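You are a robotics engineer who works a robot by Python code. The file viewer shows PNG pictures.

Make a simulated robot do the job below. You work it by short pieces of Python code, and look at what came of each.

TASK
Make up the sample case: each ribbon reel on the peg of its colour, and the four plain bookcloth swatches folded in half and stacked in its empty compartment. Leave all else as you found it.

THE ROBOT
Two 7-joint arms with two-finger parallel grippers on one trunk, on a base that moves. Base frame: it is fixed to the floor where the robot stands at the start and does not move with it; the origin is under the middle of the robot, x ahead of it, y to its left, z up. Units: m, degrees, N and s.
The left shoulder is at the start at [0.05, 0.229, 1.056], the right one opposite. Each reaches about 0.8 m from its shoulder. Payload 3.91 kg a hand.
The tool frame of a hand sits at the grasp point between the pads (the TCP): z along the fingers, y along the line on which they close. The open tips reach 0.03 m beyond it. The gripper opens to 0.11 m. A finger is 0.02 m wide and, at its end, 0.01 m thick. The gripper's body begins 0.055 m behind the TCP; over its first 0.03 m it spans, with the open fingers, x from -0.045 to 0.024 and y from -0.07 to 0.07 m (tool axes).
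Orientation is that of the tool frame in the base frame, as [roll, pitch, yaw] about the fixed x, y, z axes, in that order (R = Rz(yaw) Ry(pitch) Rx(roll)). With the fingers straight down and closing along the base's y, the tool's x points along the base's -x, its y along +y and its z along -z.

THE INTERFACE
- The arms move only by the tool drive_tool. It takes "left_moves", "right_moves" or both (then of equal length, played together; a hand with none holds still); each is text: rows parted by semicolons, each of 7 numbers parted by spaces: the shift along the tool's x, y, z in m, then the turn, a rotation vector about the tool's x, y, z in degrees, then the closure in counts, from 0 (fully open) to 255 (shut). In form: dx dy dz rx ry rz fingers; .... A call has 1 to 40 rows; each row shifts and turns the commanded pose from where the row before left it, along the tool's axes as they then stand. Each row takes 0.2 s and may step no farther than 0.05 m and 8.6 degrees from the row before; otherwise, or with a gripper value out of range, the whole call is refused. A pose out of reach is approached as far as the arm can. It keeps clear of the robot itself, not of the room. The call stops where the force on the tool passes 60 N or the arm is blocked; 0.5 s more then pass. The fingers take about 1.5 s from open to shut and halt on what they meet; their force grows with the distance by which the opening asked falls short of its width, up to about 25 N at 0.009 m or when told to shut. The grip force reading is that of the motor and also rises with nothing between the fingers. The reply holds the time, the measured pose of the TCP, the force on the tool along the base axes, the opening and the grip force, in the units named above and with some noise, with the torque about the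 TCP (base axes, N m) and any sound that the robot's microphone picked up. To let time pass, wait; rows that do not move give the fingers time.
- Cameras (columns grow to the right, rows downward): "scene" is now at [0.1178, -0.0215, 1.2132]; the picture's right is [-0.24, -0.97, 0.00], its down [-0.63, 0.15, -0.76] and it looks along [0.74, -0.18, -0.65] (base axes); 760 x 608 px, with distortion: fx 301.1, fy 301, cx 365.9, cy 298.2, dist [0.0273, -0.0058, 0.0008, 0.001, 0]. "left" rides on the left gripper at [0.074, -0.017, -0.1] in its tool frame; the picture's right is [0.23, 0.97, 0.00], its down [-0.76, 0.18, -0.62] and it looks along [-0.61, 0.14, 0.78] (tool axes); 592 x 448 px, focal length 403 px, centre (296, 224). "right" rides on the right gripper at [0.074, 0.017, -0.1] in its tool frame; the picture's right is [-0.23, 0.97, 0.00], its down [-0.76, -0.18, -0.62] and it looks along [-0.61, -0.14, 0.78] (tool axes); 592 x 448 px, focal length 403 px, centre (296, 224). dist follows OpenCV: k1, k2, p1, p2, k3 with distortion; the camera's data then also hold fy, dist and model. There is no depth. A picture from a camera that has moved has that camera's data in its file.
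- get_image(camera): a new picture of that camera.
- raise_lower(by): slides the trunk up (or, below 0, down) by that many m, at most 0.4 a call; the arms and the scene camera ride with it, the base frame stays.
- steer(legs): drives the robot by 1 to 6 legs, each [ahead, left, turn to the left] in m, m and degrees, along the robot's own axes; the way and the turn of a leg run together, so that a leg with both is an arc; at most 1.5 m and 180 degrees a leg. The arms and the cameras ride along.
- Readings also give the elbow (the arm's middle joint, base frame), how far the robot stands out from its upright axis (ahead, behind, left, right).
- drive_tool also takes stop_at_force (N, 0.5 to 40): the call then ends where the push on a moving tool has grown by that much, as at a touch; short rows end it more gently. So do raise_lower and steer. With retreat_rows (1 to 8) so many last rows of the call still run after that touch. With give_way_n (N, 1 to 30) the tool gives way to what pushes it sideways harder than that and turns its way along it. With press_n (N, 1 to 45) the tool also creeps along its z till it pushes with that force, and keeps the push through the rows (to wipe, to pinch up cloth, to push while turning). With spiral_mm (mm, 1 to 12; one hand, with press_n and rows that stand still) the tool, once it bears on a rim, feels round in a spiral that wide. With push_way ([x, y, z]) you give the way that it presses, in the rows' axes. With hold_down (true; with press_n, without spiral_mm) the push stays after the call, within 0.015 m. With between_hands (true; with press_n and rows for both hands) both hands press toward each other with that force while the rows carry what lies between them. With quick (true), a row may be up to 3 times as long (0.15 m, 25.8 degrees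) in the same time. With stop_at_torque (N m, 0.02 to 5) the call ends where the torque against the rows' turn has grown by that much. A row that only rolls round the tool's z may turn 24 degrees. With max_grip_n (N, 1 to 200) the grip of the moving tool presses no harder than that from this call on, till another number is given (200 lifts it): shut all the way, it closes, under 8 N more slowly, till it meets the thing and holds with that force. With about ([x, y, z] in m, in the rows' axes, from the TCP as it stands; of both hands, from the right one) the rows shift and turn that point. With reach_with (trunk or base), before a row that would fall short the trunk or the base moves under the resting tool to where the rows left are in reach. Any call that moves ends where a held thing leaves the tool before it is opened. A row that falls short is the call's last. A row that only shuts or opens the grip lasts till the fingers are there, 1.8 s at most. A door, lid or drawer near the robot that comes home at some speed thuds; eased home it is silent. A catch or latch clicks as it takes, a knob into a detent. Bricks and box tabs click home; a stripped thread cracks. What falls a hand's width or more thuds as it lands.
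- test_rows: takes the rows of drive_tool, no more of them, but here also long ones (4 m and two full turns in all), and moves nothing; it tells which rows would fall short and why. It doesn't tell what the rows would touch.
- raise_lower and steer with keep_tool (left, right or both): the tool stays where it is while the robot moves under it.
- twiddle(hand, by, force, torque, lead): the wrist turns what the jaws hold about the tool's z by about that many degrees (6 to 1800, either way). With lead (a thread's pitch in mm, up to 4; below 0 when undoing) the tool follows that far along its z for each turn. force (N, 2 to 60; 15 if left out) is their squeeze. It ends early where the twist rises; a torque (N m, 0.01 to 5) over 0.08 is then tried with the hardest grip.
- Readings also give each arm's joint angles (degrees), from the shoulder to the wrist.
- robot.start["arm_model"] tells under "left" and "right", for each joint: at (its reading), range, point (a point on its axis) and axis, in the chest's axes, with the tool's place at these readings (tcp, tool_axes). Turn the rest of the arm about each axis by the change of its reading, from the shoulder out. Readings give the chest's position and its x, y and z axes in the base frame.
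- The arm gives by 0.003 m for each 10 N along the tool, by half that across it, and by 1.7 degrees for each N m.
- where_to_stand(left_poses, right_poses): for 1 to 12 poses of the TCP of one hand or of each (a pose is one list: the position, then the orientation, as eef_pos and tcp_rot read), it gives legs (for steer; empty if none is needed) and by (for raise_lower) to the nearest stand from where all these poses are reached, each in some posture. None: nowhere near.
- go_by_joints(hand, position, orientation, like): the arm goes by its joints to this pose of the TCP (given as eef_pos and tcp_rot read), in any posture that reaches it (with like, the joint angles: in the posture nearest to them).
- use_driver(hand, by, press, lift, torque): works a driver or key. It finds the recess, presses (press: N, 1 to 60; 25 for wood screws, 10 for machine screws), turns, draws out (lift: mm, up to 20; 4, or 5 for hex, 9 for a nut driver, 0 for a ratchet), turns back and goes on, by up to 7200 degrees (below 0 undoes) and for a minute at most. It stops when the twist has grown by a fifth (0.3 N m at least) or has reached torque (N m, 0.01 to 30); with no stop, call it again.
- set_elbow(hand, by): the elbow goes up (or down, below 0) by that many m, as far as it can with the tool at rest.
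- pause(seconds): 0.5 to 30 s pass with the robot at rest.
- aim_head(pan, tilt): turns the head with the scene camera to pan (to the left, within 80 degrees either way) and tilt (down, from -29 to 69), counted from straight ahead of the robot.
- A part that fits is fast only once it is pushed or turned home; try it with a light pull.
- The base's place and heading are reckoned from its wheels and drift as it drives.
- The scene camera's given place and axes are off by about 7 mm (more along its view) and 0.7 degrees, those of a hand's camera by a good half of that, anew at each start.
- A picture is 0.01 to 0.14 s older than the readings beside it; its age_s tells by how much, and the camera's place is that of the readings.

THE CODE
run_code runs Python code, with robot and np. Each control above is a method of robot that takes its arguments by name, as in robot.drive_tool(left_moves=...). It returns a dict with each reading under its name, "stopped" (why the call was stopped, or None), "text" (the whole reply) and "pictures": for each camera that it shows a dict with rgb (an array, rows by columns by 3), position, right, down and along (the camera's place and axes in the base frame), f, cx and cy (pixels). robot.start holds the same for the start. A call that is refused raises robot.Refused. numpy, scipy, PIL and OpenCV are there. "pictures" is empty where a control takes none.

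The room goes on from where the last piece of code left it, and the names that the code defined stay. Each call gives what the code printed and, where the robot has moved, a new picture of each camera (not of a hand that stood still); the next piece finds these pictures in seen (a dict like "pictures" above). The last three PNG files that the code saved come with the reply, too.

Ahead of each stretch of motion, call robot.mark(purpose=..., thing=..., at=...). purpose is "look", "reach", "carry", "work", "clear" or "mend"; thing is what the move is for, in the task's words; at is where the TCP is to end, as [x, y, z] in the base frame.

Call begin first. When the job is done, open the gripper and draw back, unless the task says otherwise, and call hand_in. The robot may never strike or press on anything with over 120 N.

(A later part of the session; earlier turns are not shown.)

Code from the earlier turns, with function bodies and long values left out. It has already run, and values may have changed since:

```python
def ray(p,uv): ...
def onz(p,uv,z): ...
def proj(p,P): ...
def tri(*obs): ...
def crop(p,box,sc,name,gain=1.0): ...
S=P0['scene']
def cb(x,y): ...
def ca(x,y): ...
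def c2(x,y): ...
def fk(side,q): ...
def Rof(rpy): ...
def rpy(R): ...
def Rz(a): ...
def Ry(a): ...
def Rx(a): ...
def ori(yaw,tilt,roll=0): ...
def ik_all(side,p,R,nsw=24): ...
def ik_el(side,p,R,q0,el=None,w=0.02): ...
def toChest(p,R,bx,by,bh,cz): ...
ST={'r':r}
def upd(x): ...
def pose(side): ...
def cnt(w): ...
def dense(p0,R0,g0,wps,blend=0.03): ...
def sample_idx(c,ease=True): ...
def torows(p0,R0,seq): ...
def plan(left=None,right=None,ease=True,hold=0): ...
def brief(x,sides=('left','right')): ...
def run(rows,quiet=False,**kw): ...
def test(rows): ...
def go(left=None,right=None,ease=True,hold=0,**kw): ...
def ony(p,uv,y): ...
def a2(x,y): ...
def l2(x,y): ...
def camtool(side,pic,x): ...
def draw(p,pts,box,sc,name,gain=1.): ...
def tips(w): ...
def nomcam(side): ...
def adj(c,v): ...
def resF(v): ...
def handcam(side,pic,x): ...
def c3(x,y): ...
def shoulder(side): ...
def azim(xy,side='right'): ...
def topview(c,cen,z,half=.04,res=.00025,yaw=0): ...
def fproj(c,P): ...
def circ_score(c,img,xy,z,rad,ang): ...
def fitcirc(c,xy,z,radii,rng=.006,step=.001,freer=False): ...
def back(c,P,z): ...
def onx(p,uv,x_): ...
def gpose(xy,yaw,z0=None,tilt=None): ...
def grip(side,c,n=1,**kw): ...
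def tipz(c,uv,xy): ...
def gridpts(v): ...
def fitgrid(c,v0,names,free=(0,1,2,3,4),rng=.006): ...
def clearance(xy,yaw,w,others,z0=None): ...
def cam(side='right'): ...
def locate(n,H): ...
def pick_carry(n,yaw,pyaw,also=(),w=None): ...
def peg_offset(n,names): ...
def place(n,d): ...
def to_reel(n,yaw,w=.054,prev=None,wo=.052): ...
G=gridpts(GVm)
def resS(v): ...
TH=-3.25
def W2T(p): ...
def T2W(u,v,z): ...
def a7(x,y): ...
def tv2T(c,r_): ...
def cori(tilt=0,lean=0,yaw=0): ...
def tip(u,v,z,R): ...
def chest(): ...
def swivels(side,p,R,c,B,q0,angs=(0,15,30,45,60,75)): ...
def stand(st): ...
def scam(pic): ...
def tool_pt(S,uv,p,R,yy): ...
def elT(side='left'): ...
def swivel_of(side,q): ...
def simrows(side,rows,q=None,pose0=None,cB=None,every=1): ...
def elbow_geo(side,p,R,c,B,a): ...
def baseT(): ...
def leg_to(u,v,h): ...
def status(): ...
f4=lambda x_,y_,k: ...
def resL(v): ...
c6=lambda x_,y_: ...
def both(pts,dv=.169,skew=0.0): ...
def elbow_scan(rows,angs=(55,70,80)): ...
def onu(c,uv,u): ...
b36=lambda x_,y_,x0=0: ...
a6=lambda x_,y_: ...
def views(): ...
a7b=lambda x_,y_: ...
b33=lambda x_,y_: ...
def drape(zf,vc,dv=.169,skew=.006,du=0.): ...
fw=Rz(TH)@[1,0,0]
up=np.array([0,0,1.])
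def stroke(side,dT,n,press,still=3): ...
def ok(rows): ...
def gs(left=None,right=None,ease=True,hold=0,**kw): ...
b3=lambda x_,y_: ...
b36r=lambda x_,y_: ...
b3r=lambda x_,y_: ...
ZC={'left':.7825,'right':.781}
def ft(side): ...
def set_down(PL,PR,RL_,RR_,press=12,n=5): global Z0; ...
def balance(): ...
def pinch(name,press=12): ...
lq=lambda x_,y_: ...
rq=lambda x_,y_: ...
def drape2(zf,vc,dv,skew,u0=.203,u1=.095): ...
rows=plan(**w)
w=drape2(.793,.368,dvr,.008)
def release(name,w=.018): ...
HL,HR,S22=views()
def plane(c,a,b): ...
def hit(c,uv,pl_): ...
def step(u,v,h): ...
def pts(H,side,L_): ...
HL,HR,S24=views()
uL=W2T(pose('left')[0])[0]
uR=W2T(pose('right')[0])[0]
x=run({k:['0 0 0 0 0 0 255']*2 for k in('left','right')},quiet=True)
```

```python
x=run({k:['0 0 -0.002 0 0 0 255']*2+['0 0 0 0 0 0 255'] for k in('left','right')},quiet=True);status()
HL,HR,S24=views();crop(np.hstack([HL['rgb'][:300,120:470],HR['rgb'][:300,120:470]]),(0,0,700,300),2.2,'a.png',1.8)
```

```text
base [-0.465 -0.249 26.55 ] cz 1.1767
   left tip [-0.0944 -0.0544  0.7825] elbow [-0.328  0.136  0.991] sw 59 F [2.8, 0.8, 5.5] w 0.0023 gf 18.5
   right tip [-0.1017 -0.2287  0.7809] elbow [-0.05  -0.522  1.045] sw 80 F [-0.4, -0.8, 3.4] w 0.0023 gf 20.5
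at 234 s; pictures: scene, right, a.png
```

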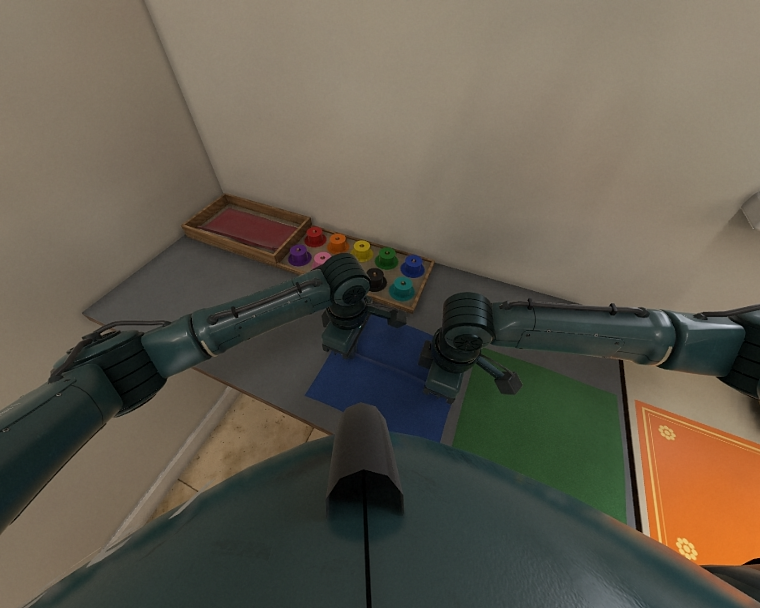

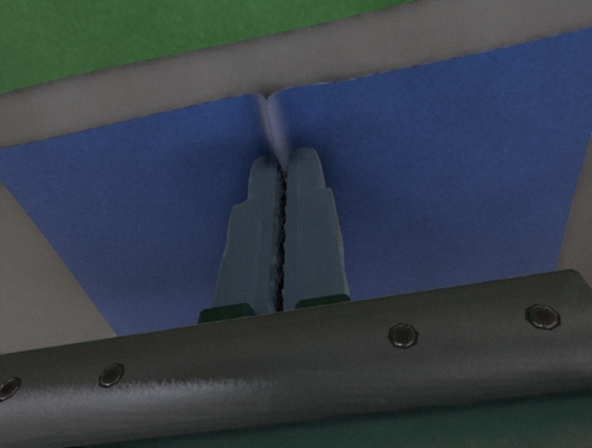

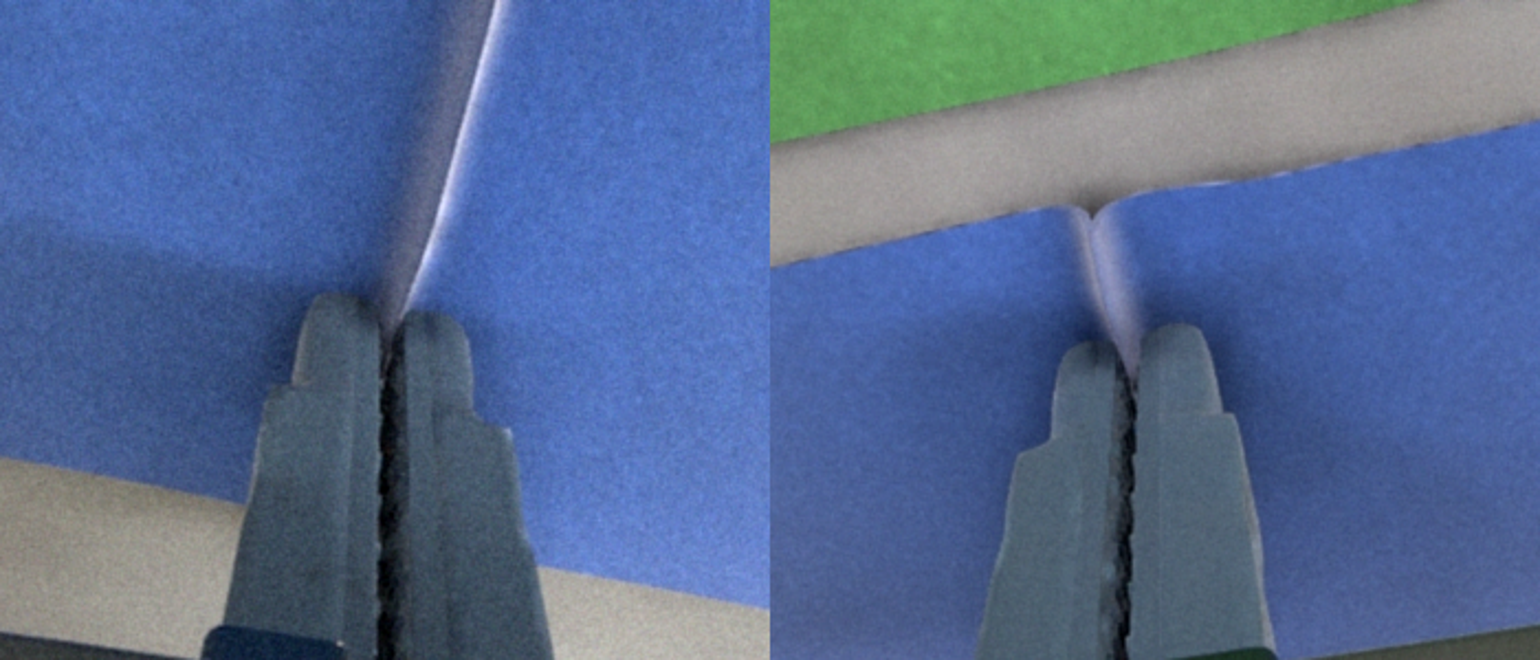

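```python
dvb=.1745
w=both([(-.092,-.14,.86,0,dict(v=.025)),(-.045,-.10,.945,12,dict(v=.032)),(.10,.09,.965,32,dict(v=.036))],dv=dvb,skew=.0075)
rows=plan(**w);elbow_scan(rows,(60,66))
robot.mark(purpose="work",thing="blue bookcloth swatch",at=[float(a) for a in w['right'][-1]['p']])
x=gs(**w);status()
HL,HR,S25=views()
```

```text
left D 0.435 0.547 ('elbow v max', array([0.192, 0.2  ]))
right D 0.319 0.528 
base [-0.465 -0.249 26.55 ] cz 1.1776
   left tip [0.1036 0.177  0.9645] elbow [-0.306  0.183  1.087] sw 56 F [1.9, -1.5, 1.4] w 0.0023 gf 17.9
   right tip [0.0971 0.0024 0.9629] elbow [-0.039 -0.298  1.145] sw 83 F [0.9, 0.6, -1.1] w 0.0023 gf 20.6
at 238 s; pictures: scene, right, left
```

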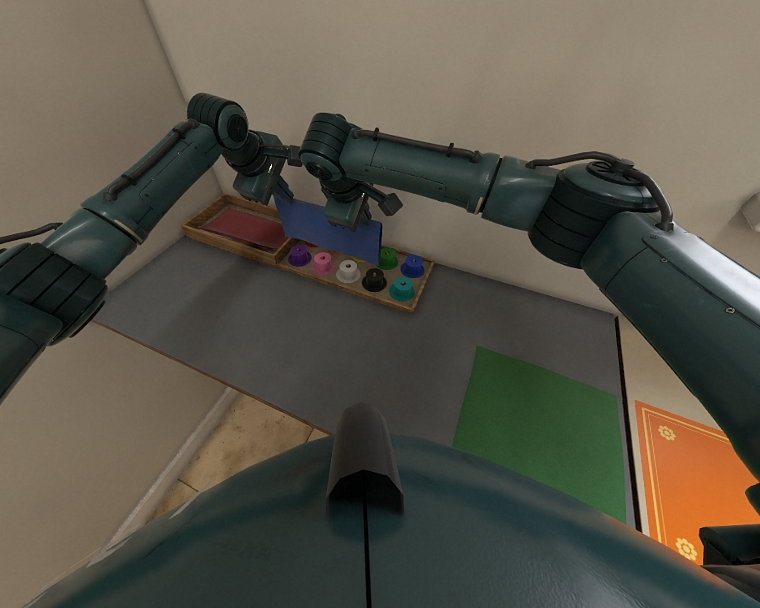

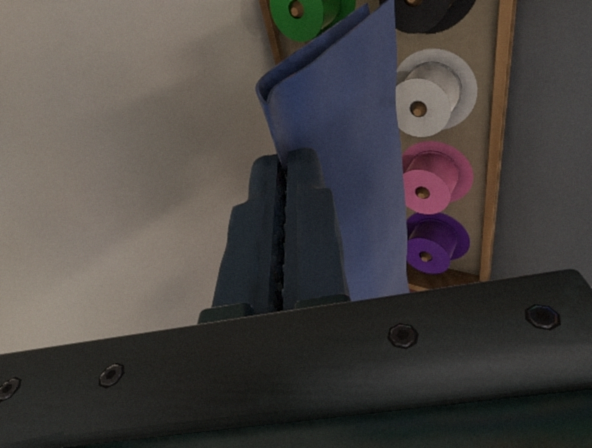

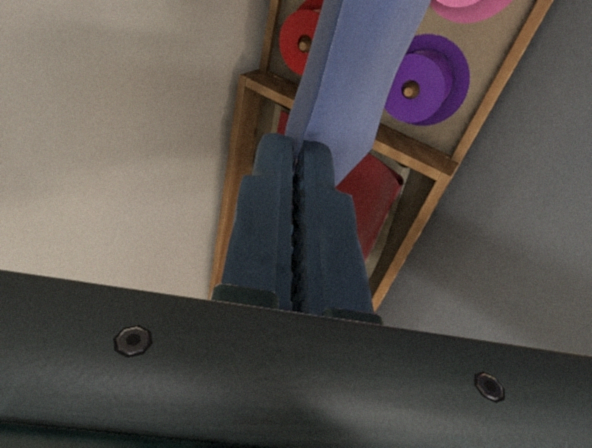

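```python
for n,q in(('white',(419,108)),('pink',(423,192)),('purple',(426,257))): print(n,W2T(onz(HR,q,.818))[:2]-W2T(np.r_[G[n],0])[:2])
print('L purple',W2T(onz(HL,(410,90),.819))[:2]-W2T(np.r_[G['purple'],0])[:2])
for SS,nm in((S22,'before'),(S25,'now')):
    tv=topview(SS,T2W(-.2,0.1,0)[:2],.780,half=.1,res=.001,yaw=TH) if nm=='now' else topview(SS,T2W(-.2,0.3,0)[:2],.780,half=.1,res=.001,yaw=TH)
    prof=tv[:,60:140].astype(float).mean(1);d_=np.abs(np.diff(prof[:,0]-prof[:,2]))[120:170];print(nm,'table edge u',-.2+(99.5-(120+np.argmax(d_)+.5))/1000)
robot.mark(purpose="carry",thing="blue bookcloth swatch",at=[float(a) for a in tip(.092,.28,.812,cori(36))])
x=step(-.440,.012,26.5)
HL,HR,S26=views()
crop(np.hstack([HL['rgb'][:300,100:520],HR['rgb'][:300,120:540]]),(0,0,840,300),1.9,'a.png',1.9)
```

```text
white [-0.0016 -0.0068]
pink [-0.0015 -0.0075]
purple [-0.0013 -0.0071]
L purple [ 0.0058 -0.0088]
before table edge u -0.24200000000000002
now table edge u -0.243
steer: None ['stops so far: 1']
base [-0.439  0.005 25.85 ] cz 1.1772
   left tip [0.1328 0.4318 0.9639] elbow [-0.276  0.44   1.087] sw 56 F [1.5, -1.3, 1.4] w 0.0023 gf 17.3
   right tip [0.1257 0.2572 0.9626] elbow [-0.013 -0.042  1.145] sw 83 F [1.0, 0.6, -1.1] w 0.0023 gf 20.6
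at 241 s; pictures: scene, right, left, a.png
```

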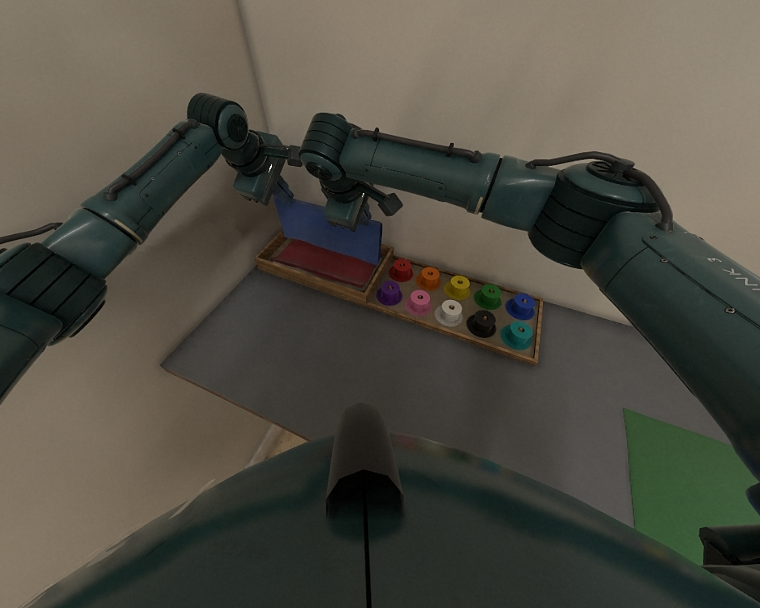

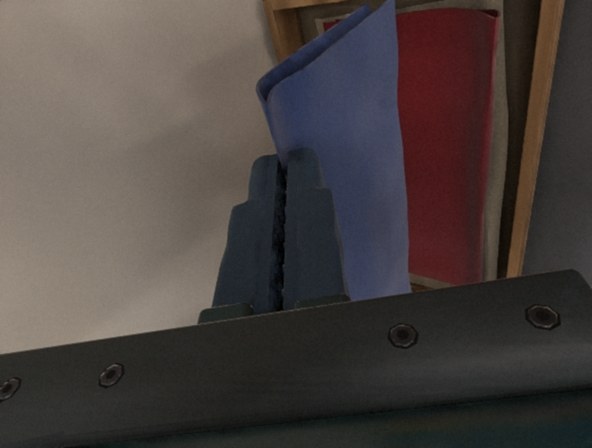

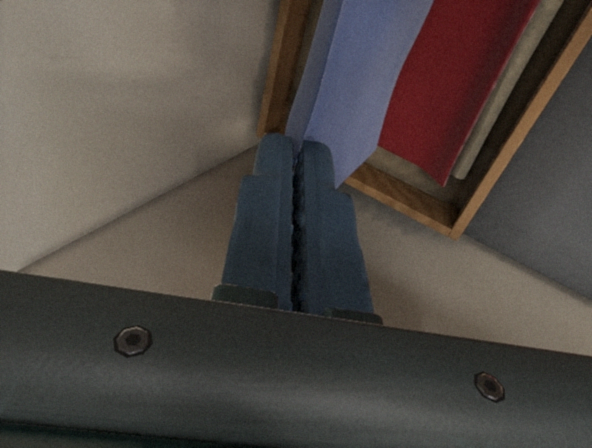

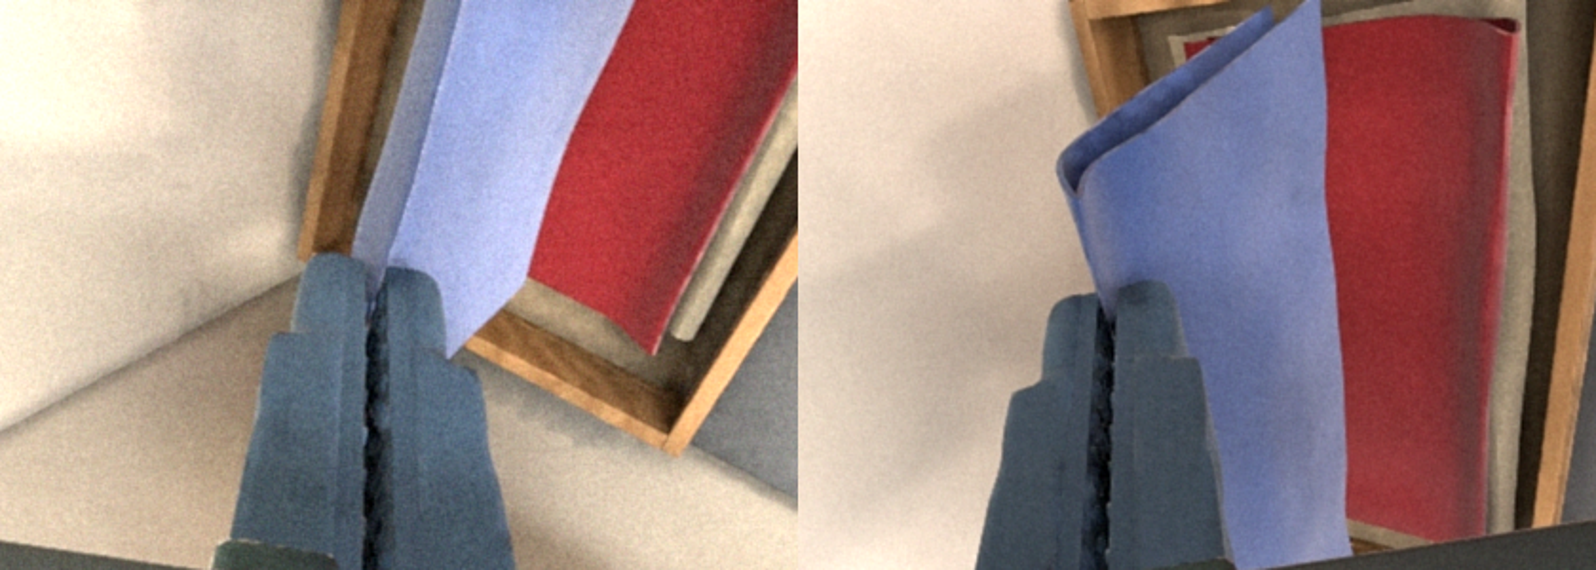

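```python
lq=lambda x_,y_:(100+x_/1.9-.24,y_/1.9-.24);rq=lambda x_,y_:(120+(x_-798)/1.9-.24,y_/1.9-.24)
print('L iFL',W2T(onz(HL,lq(313,250),.8145)),'iNL',W2T(onz(HL,lq(668,436),.8145)),'red edge',W2T(onz(HL,lq(560,292),.794)))
print('R iFR',W2T(onz(HR,rq(1087,20),.8145)),'near in',W2T(onz(HR,rq(1592,10),.8145)),W2T(onz(HR,rq(1535,520),.8145)),'red FR',W2T(onz(HR,rq(1184,43),.793)),'cream FR',W2T(onz(HR,rq(1168,36),.791)))
X,e=tri((HL,lq(655,355)),(handcam('left',seen['left'],ST['r']),lq(655,355))) if False else (None,None)
print('red fold right end',[W2T(onz(HR,rq(1518,28),z)) for z in(.80,.81,.82)])
print('wall',[onu(HL,lq(*q),.234) for q in((300,275),(0,430))])
def drape3(zf,vc,dv,skew,u0=.203,u1=.095,zend=.812,te=34):
    du=u1-.095
    return both([(u0,vc,zf+.140,46,dict(v=.022,b=.012)),(u0-.002,vc,zf+.113,45,dict(v=.014,b=.008)),(u0-.022,vc,zf+.097,41,dict(v=.013,b=.012)),(.135+du/2+(u0-.203)/2,vc,zf+.060,37,dict(v=.013,b=.015)),(.100+du,vc,zend+.012,te,dict(v=.012,b=.006)),(.095+du,vc,zend,te,dict(v=.007))],dv=dv,skew=skew)
w=drape3(.797,.365,dvb,.0075);rows=plan(**w);print(ok(rows));elbow_scan(rows,(56,62,68))
```

```text
L iFL [0.2336 0.5099 0.8145] iNL [0.071  0.5134 0.8145] red edge [0.1323 0.4893 0.794 ]
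R iFR [0.2279 0.2315 0.8145] near in [0.0655 0.2458 0.8145] [0.0644 0.4394 0.8145] red FR [0.2024 0.2483 0.793 ] cream FR [0.21   0.2458 0.791 ]
red fold right end [array([0.0857, 0.2525, 0.8   ]), array([0.0839, 0.2497, 0.81  ]), array([0.0821, 0.247 , 0.82  ])]
wall [array([0.234 , 0.5201, 0.8208]), array([0.234 , 0.5205, 0.9694])]
True
left D 0.547 0.592 ('elbow v max', array([0.439, 0.447, 0.454]))
right D 0.53 0.572
at 241 s; pictures: scene
```

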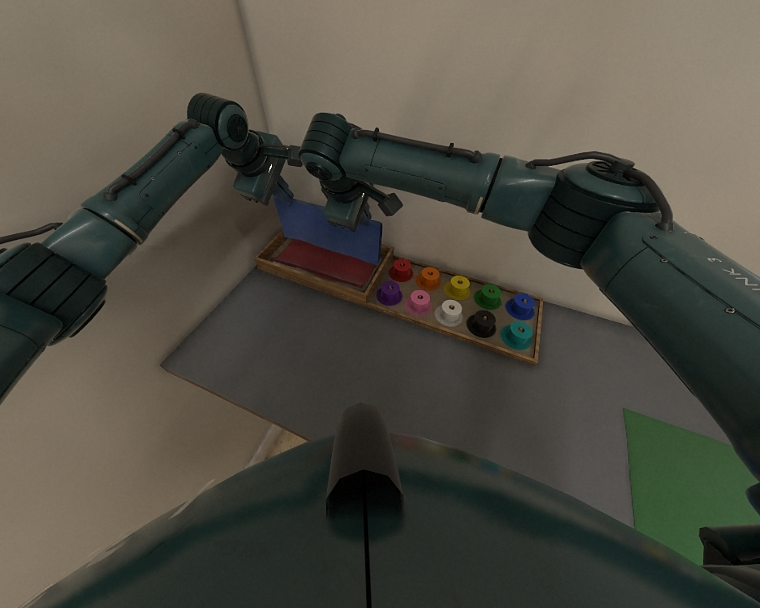

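```python
w=drape3(.796,.3665,dvb,.0075,u0=.207,u1=.099,zend=.811,te=30);rows=plan(**w);elbow_scan(rows,(56,62,68))
robot.mark(purpose="carry",thing="blue bookcloth swatch",at=[float(a) for a in w['right'][-1]['p']])
x=gs(**w);status()
HL,HR,S27=views()
crop(np.hstack([HL['rgb'][:300,0:440],HR['rgb'][:300,20:420]]),(0,0,840,300),1.9,'a.png',1.9)
```

```text
left D 0.549 0.596 ('elbow v max', array([0.439, 0.446, 0.452]))
right D 0.53 0.576 
base [-0.439  0.005 25.85 ] cz 1.1775
   left tip [0.1024 0.4537 0.8112] elbow [-0.307  0.432  1.024] sw 57 F [1.6, -1.1, 1.6] w 0.0023 gf 17.8
   right tip [0.0953 0.2797 0.8113] elbow [-0.05  -0.011  1.069] sw 81 F [1.1, 0.4, -1.0] w 0.0023 gf 20.5
at 245 s; pictures: scene, right, left, a.png
```

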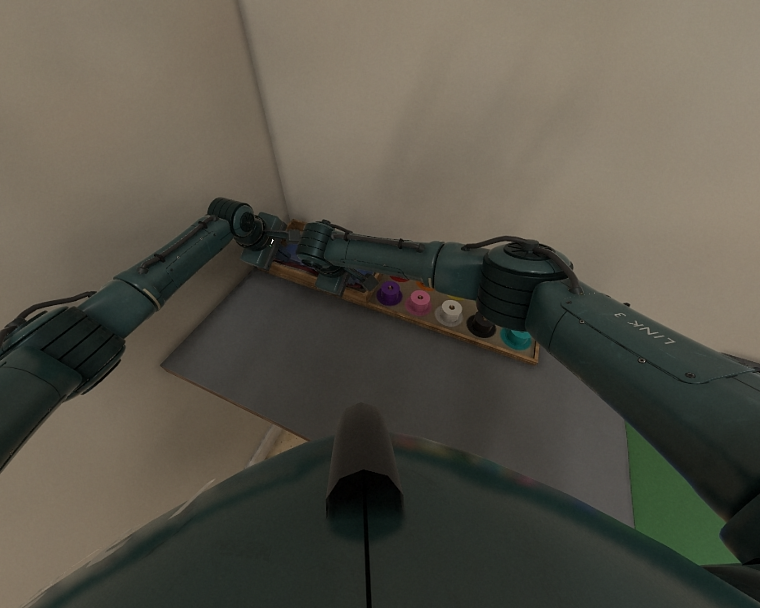

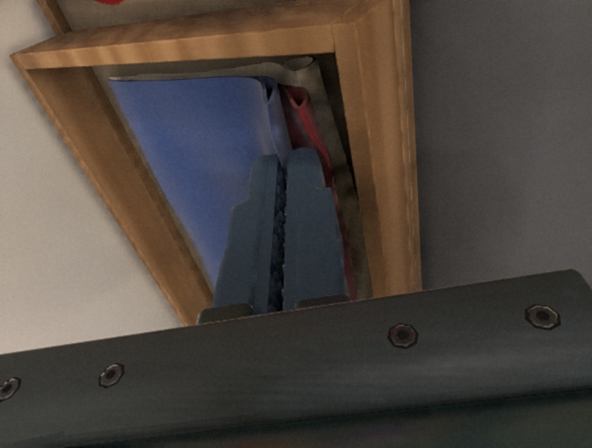

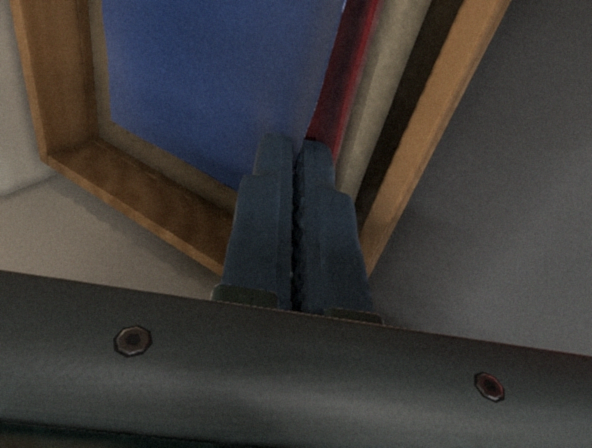

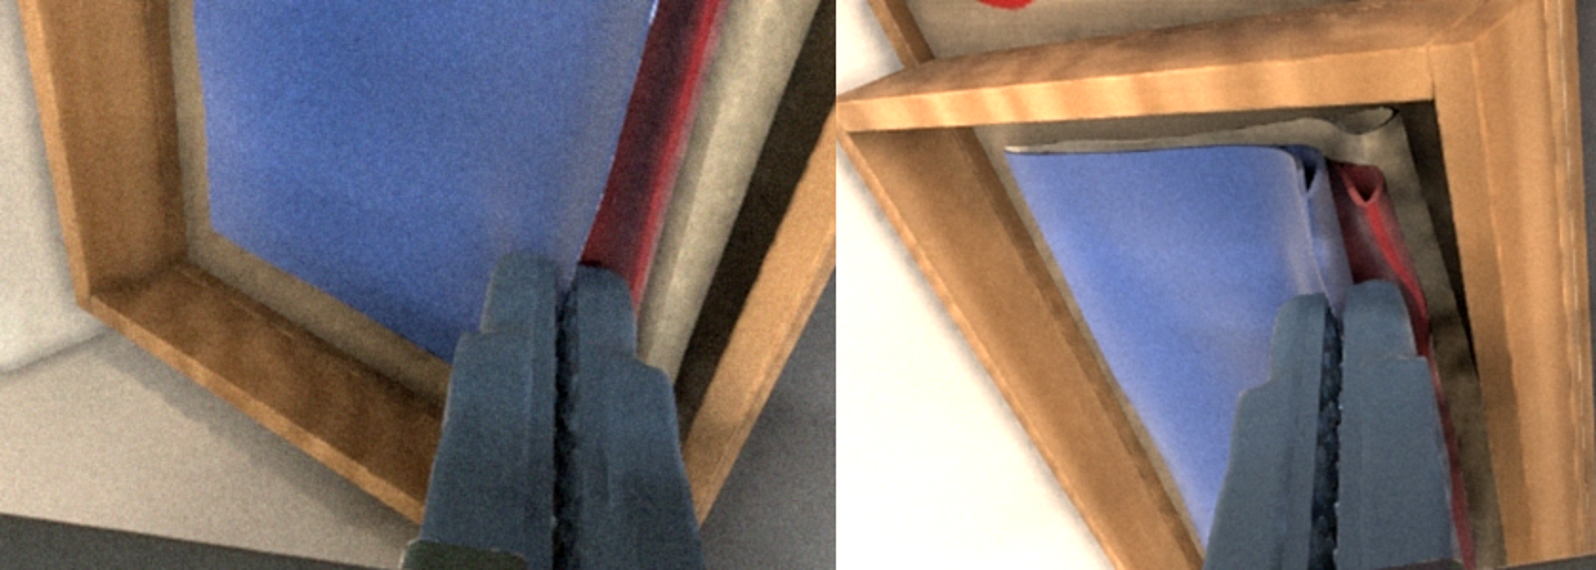

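```python
print('sill',onu(S,(429,115),.18),onu(S,(429,115),.21))
pl_,pr_=release('blue')
R=cori(22)
x=gs(left=[dict(p=pl_-.013*fw+.026*up,v=.014,b=.012),dict(p=tip(.11,.435,.89,R),R=R,g=cnt(.034))],right=[dict(p=pr_-.013*fw+.026*up,v=.014,b=.012),dict(p=tip(.102,.26,.89,R),R=R,g=cnt(.034))]);status()
HL,HR,S28=views();crop(S28,(245,190,405,330),7,'a.png',2.2)
crop(np.hstack([HL['rgb'][:300,100:520],HR['rgb'][:300,80:500]]),(0,0,840,300),1.9,'b.png',1.9)
robot.mark(purpose="reach",thing="green bookcloth swatch",at=[float(a) for a in tip(-.1,-.495,.78,cori())])
x=step(-.47,-.485,23)
assert not x['stopped']
R=cori()
x=gs([dict(p=tip(-.02,-.23,.885,cori(9)),R=cori(9),v=.038),dict(p=tip(-.095,-.318,.838,R),R=R,v=.03)],[dict(p=tip(-.03,-.406,.885,cori(9)),R=cori(9),v=.038),dict(p=tip(-.101,-.494,.838,R),R=R,v=.03)]);status()
```

```text
sill [ 0.18   -0.5353  1.0875] [ 0.21   -0.5466  1.0824]
base [-0.439  0.005 25.85 ] cz 1.1769
   left tip [0.1104 0.4344 0.8903] elbow [-0.272  0.425  1.068] sw 56 F [1.9, 0.5, 2.0] w 0.0347 gf 0.1
   right tip [0.1028 0.2598 0.8895] elbow [-0.021 -0.037  1.107] sw 79 F [0.5, -0.9, -1.3] w 0.0322 gf 0.1
steer: None ['stops so far: 1']
base [-0.464 -0.477 23.25 ] cz 1.1771
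   left tip [ 0.1018 -0.0818  0.8906] elbow [-0.28  -0.071  1.068] sw 56 F [1.8, 0.9, 1.7] w 0.0347 gf 0.1
   right tip [ 0.0853 -0.2562  0.8892] elbow [-0.054 -0.547  1.107] sw 79 F [0.7, -1.0, -0.9] w 0.0322 gf 0.0
base [-0.465 -0.477 23.25 ] cz 1.1761
   left tip [-0.0952 -0.3189  0.8382] elbow [-0.299 -0.105  1.   ] sw 56 F [2.3, 1.9, 2.2] w 0.0347 gf 0.1
   right tip [-0.1019 -0.4945  0.8381] elbow [-0.067 -0.793  1.065] sw 78 F [0.5, -1.0, -0.3] w 0.0322 gf 0.0
at 255 s; pictures: scene, right, left, a.png, b.png
```

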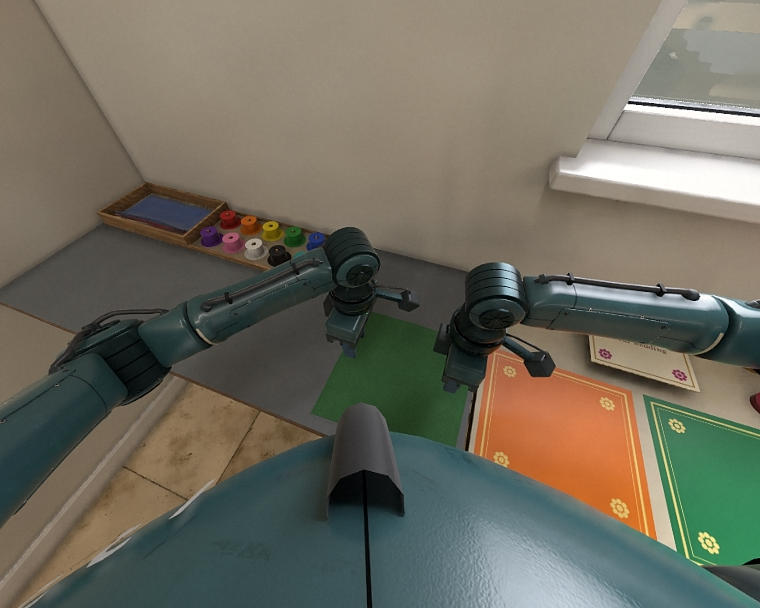

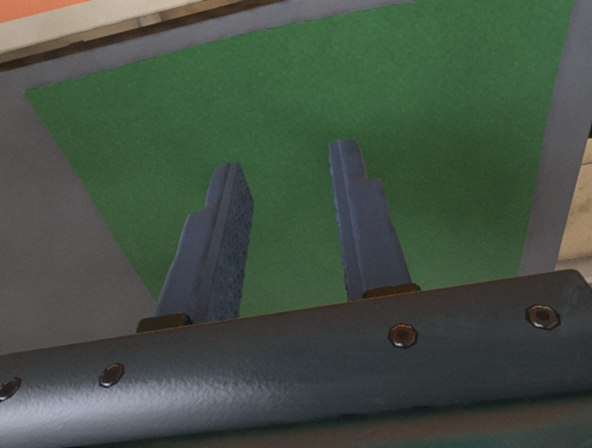

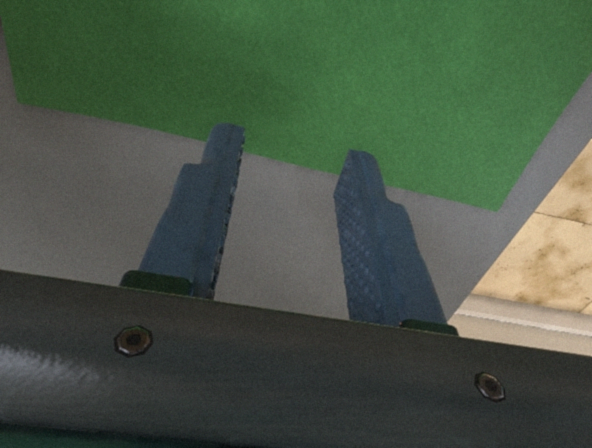

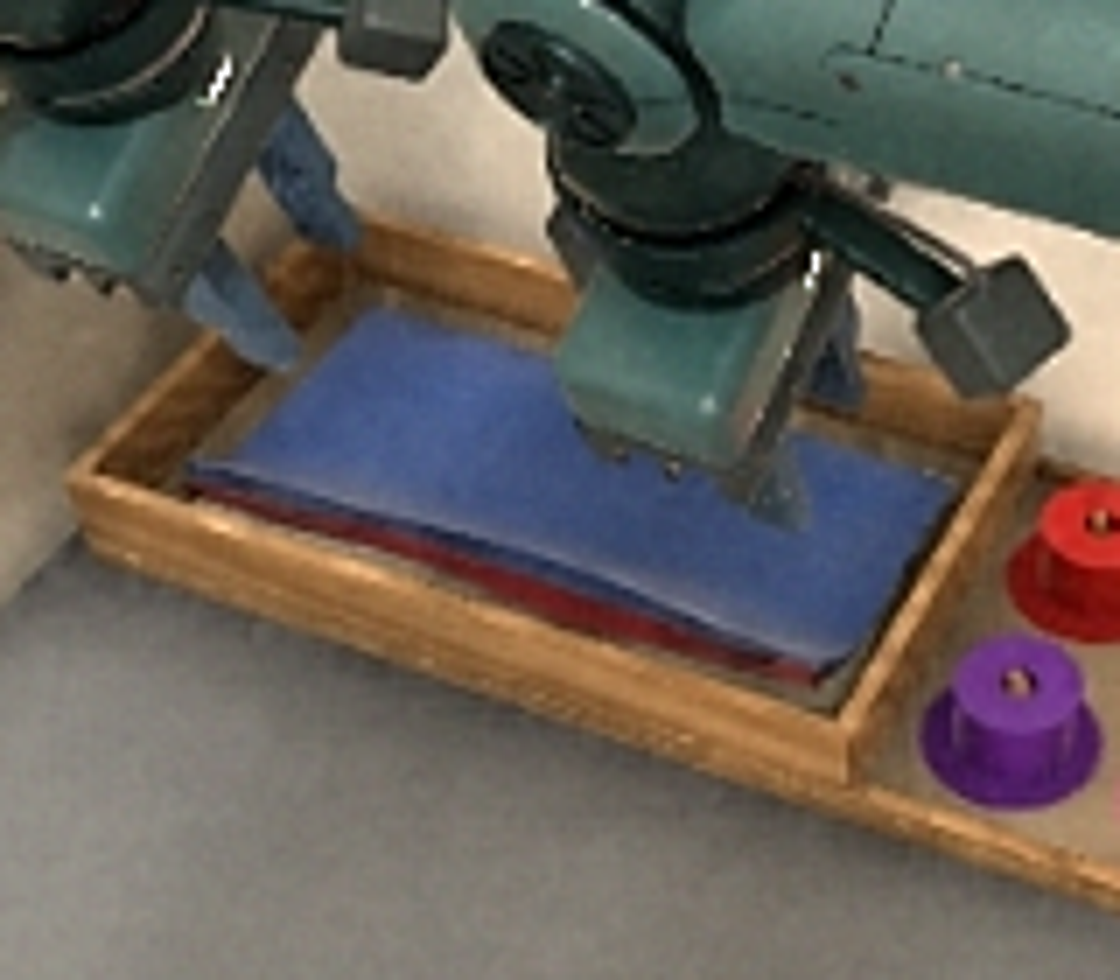

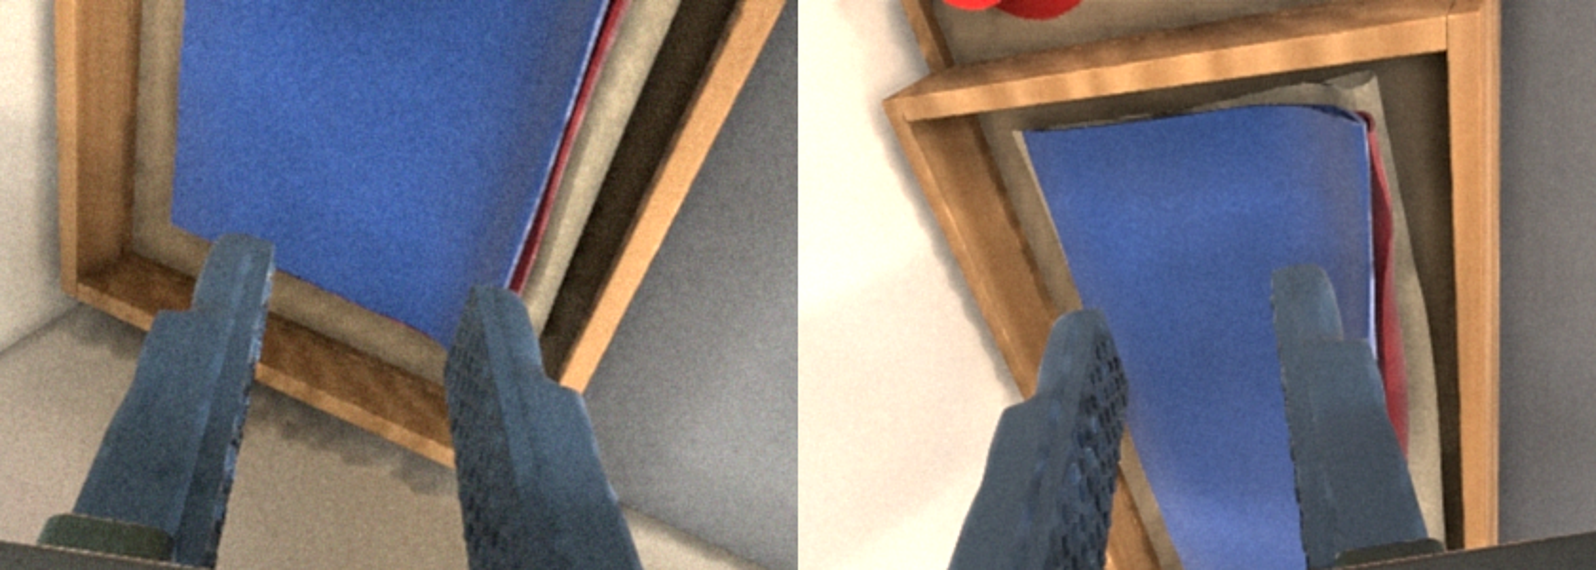

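```python
HL,HR,S29=views()
Lp=[(17.5,101.5),(498,211),(590,72),(2,18),(290,163),(590,140)];Rp=[(22.5,91),(80,178),(157,300),(574,2),(546,115),(518,275),(290,25),(410,2)]
print('L',pts(HL,'left',Lp));print('R',pts(HR,'right',Rp))
draw(HL,Lp,(0,0,592,260),2.4,'a.png',1.3);draw(HR,Rp,(0,0,592,310),2.4,'b.png',1.3)
```

```text
L [array([ 0.0272, -0.2905]), array([-0.2203, -0.2838]), array([-0.2194, -0.3615]), array([ 0.0267, -0.3262]), array([-0.1012, -0.2874]), array([-0.2412, -0.333 ])]
R [array([ 0.0193, -0.5333]), array([ 0.0191, -0.4838]), array([ 0.0214, -0.3812]), array([-0.2279, -0.5153]), array([-0.2241, -0.4656]), array([-0.2231, -0.3513]), array([-0.1109, -0.5331]), array([-0.1615, -0.5305])]
at 255 s; pictures: a.png, b.png
```

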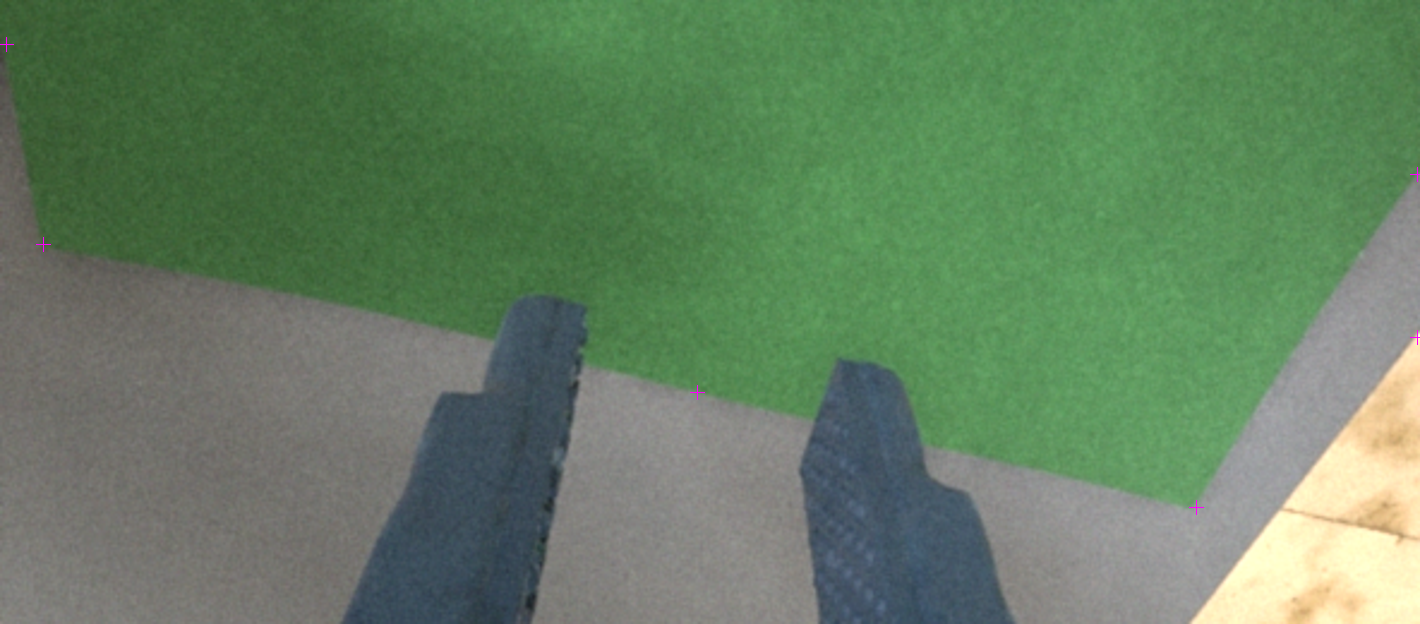

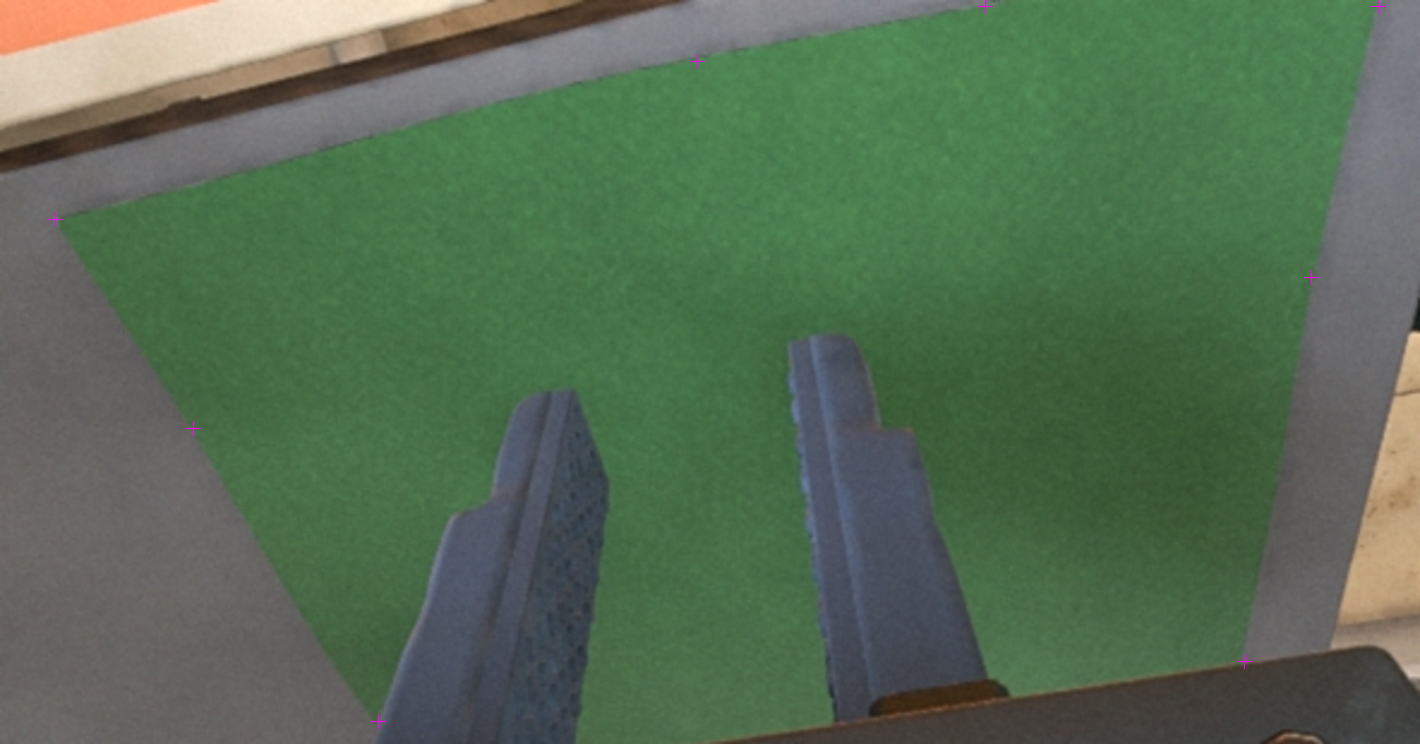

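```python
set_down((-.0963,-.3235),(-.1033,-.499),cori(),cori(-.25),press=11)
pinch('green',press=11)
x=run({k:['0 0 -0.002 0 0 0 255']*2 for k in('left','right')},quiet=True);status()
HL,HR,S30=views();crop(np.hstack([HL['rgb'][:300,120:470],HR['rgb'][:300,120:470]]),(0,0,700,300),2.2,'a.png',1.5)
```

```text
base [-0.465 -0.477 23.25 ] cz 1.176
   left tip [-0.096  -0.3236  0.7825] elbow [-0.31  -0.115  0.98 ] sw 56 F [0.7, 3.2, 11.0] w 0.0329 gf 0.0
   right tip [-0.1017 -0.4988  0.7808] elbow [-0.078 -0.795  1.043] sw 79 F [2.0, -3.2, 9.4] w 0.0343 gf 0.1
left dF [-2.   1.3  8.9] centre of push from the tip middle (u,v) mm [ 5.5 -4.4]
right dF [ 1.7 -2.1 10. ] centre of push from the tip middle (u,v) mm [-11.8  -1.1]
{'left': ['0 0 0 0.08 0 0 176', '0 0 0 0 0 0 255'], 'right': ['0 0 0 -0.20 0 0 176', '0 0 0 0 0 0 255']}
base [-0.465 -0.477 23.25 ] cz 1.176
   left tip [-0.096  -0.3242  0.7826] elbow [-0.311 -0.115  0.979] sw 55 F [2.4, 1.5, 8.8] w 0.0021 gf 25.3
   right tip [-0.1035 -0.4982  0.7808] elbow [-0.079 -0.796  1.043] sw 79 F [-2.3, -2.1, 12.1] w 0.0064 gf 3.3
left dF [-0.2 -0.3  6.7] centre of push from the tip middle (u,v) mm [-0.2 -6.1]
right dF [-2.6 -1.3 12.7] centre of push from the tip middle (u,v) mm [-0.5 -3.7]
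base [-0.465 -0.477 23.25 ] cz 1.1761
   left tip [-0.0964 -0.3237  0.7829] elbow [-0.311 -0.115  0.979] sw 55 F [2.5, 1.3, 2.3] w 0.0021 gf 24.7
   right tip [-0.1033 -0.4986  0.781 ] elbow [-0.079 -0.797  1.043] sw 79 F [-0.3, -0.2, 1.7] w 0.0023 gf 24.9
at 265 s; pictures: scene, right, left, a.png
```

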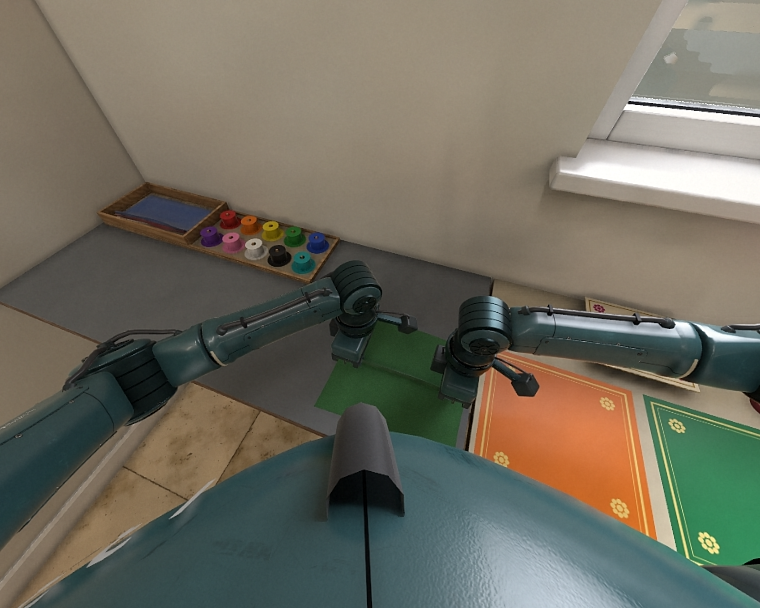

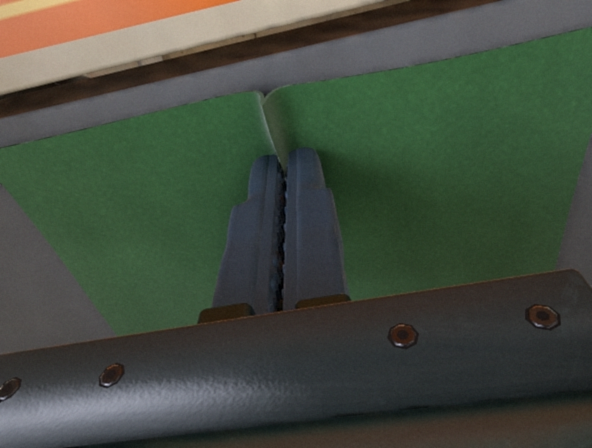

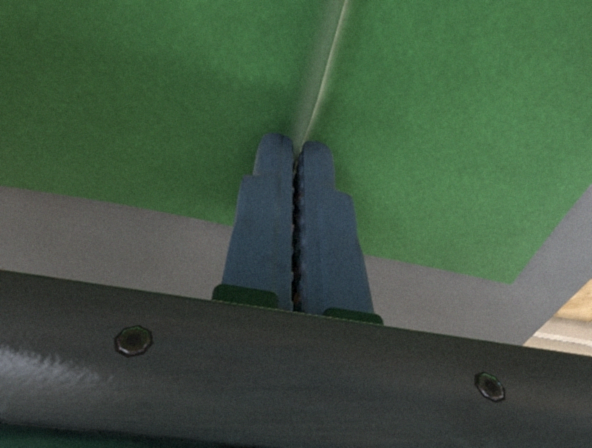

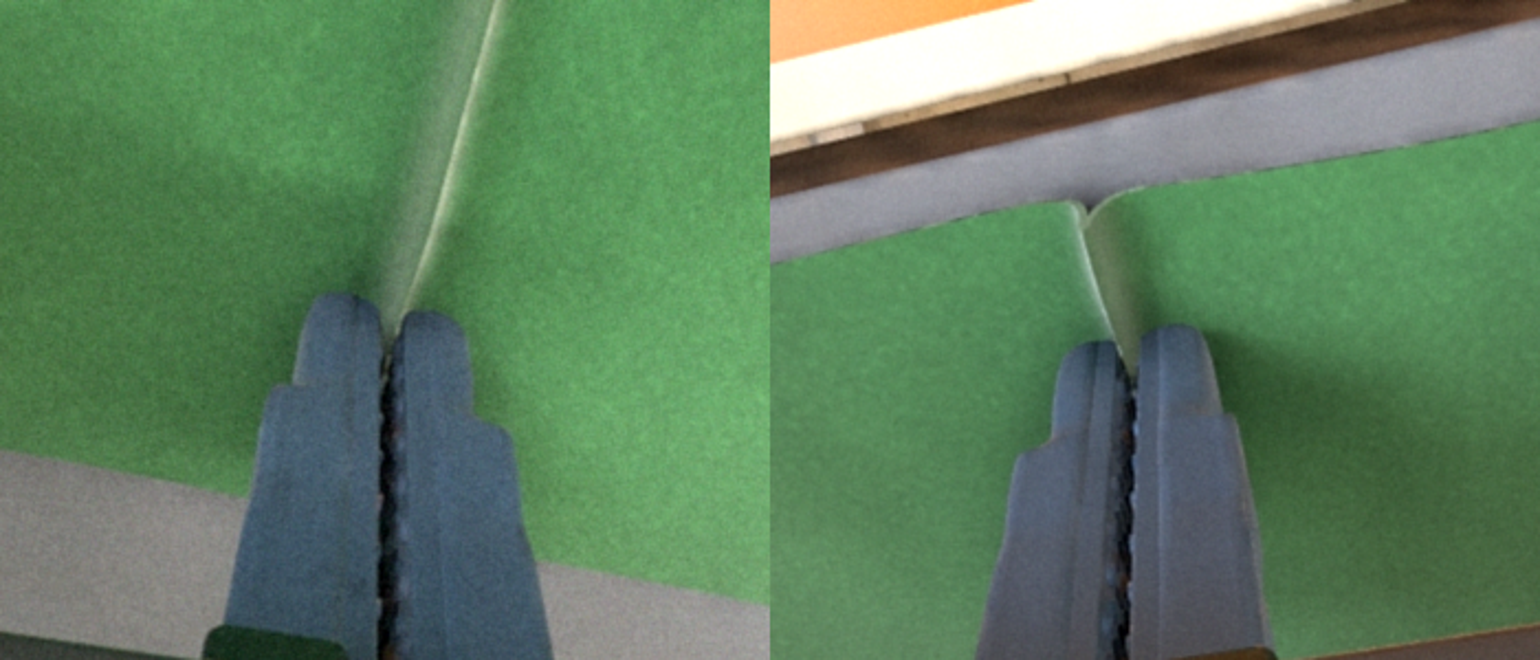

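```python
dvg=.175
w=both([(-.093,-.41,.86,0,dict(v=.025)),(-.04,-.37,.945,12,dict(v=.032))],dv=dvg,skew=.007)
SG=(-.444,.002,26.5,1.177);cg,Bg=stand(SG);c,B=chest();cg[2]=c[2]
wf=both([(.135,.335,.968,33,dict(v=.036))],dv=dvg,skew=.007)
for k in w:
    q=wf[k][0];w[k].append(dict(p=c+B@Bg.T@(q['p']-cg),R=B@Bg.T@q['R'],v=.036))
rows=plan(**w);elbow_scan(rows,(60,66))
robot.mark(purpose="work",thing="green bookcloth swatch",at=[float(a) for a in w['right'][-1]['p']])
x=gs(**w);status()
assert min(x['left_gripper_width'],x['right_gripper_width'])>.0015
robot.mark(purpose="carry",thing="green bookcloth swatch",at=[float(a) for a in tip(.095,.28,.816,cori(30))])
x=step(*SG[:3])
HL,HR,S31=views()
crop(np.hstack([HL['rgb'][:300,100:520],HR['rgb'][:300,150:570]]),(0,0,840,300),1.9,'a.png',1.9)
```

```text
left D 0.43 0.555 ('elbow v max', array([-0.054, -0.046]))
right D 0.308 0.528 
base [-0.465 -0.477 23.25 ] cz 1.1766
   left tip [ 0.1402 -0.0934  0.9663] elbow [-0.273 -0.068  1.092] sw 55 F [1.6, -1.9, 1.5] w 0.0021 gf 24.7
   right tip [ 0.1236 -0.267   0.9657] elbow [-0.044 -0.557  1.14 ] sw 81 F [0.6, 0.5, -1.2] w 0.0021 gf 24.8
steer: None ['stops so far: 1']
base [-0.439  0.008 26.15 ] cz 1.1767
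   left tip [0.1466 0.4242 0.9662] elbow [-0.267  0.429  1.092] sw 55 F [1.8, -2.2, 1.7] w 0.0021 gf 25.0
   right tip [0.139  0.2492 0.9659] elbow [-0.012 -0.049  1.14 ] sw 81 F [1.0, 1.6, -1.4] w 0.0021 gf 24.7
at 274 s; pictures: scene, right, left, a.png
```

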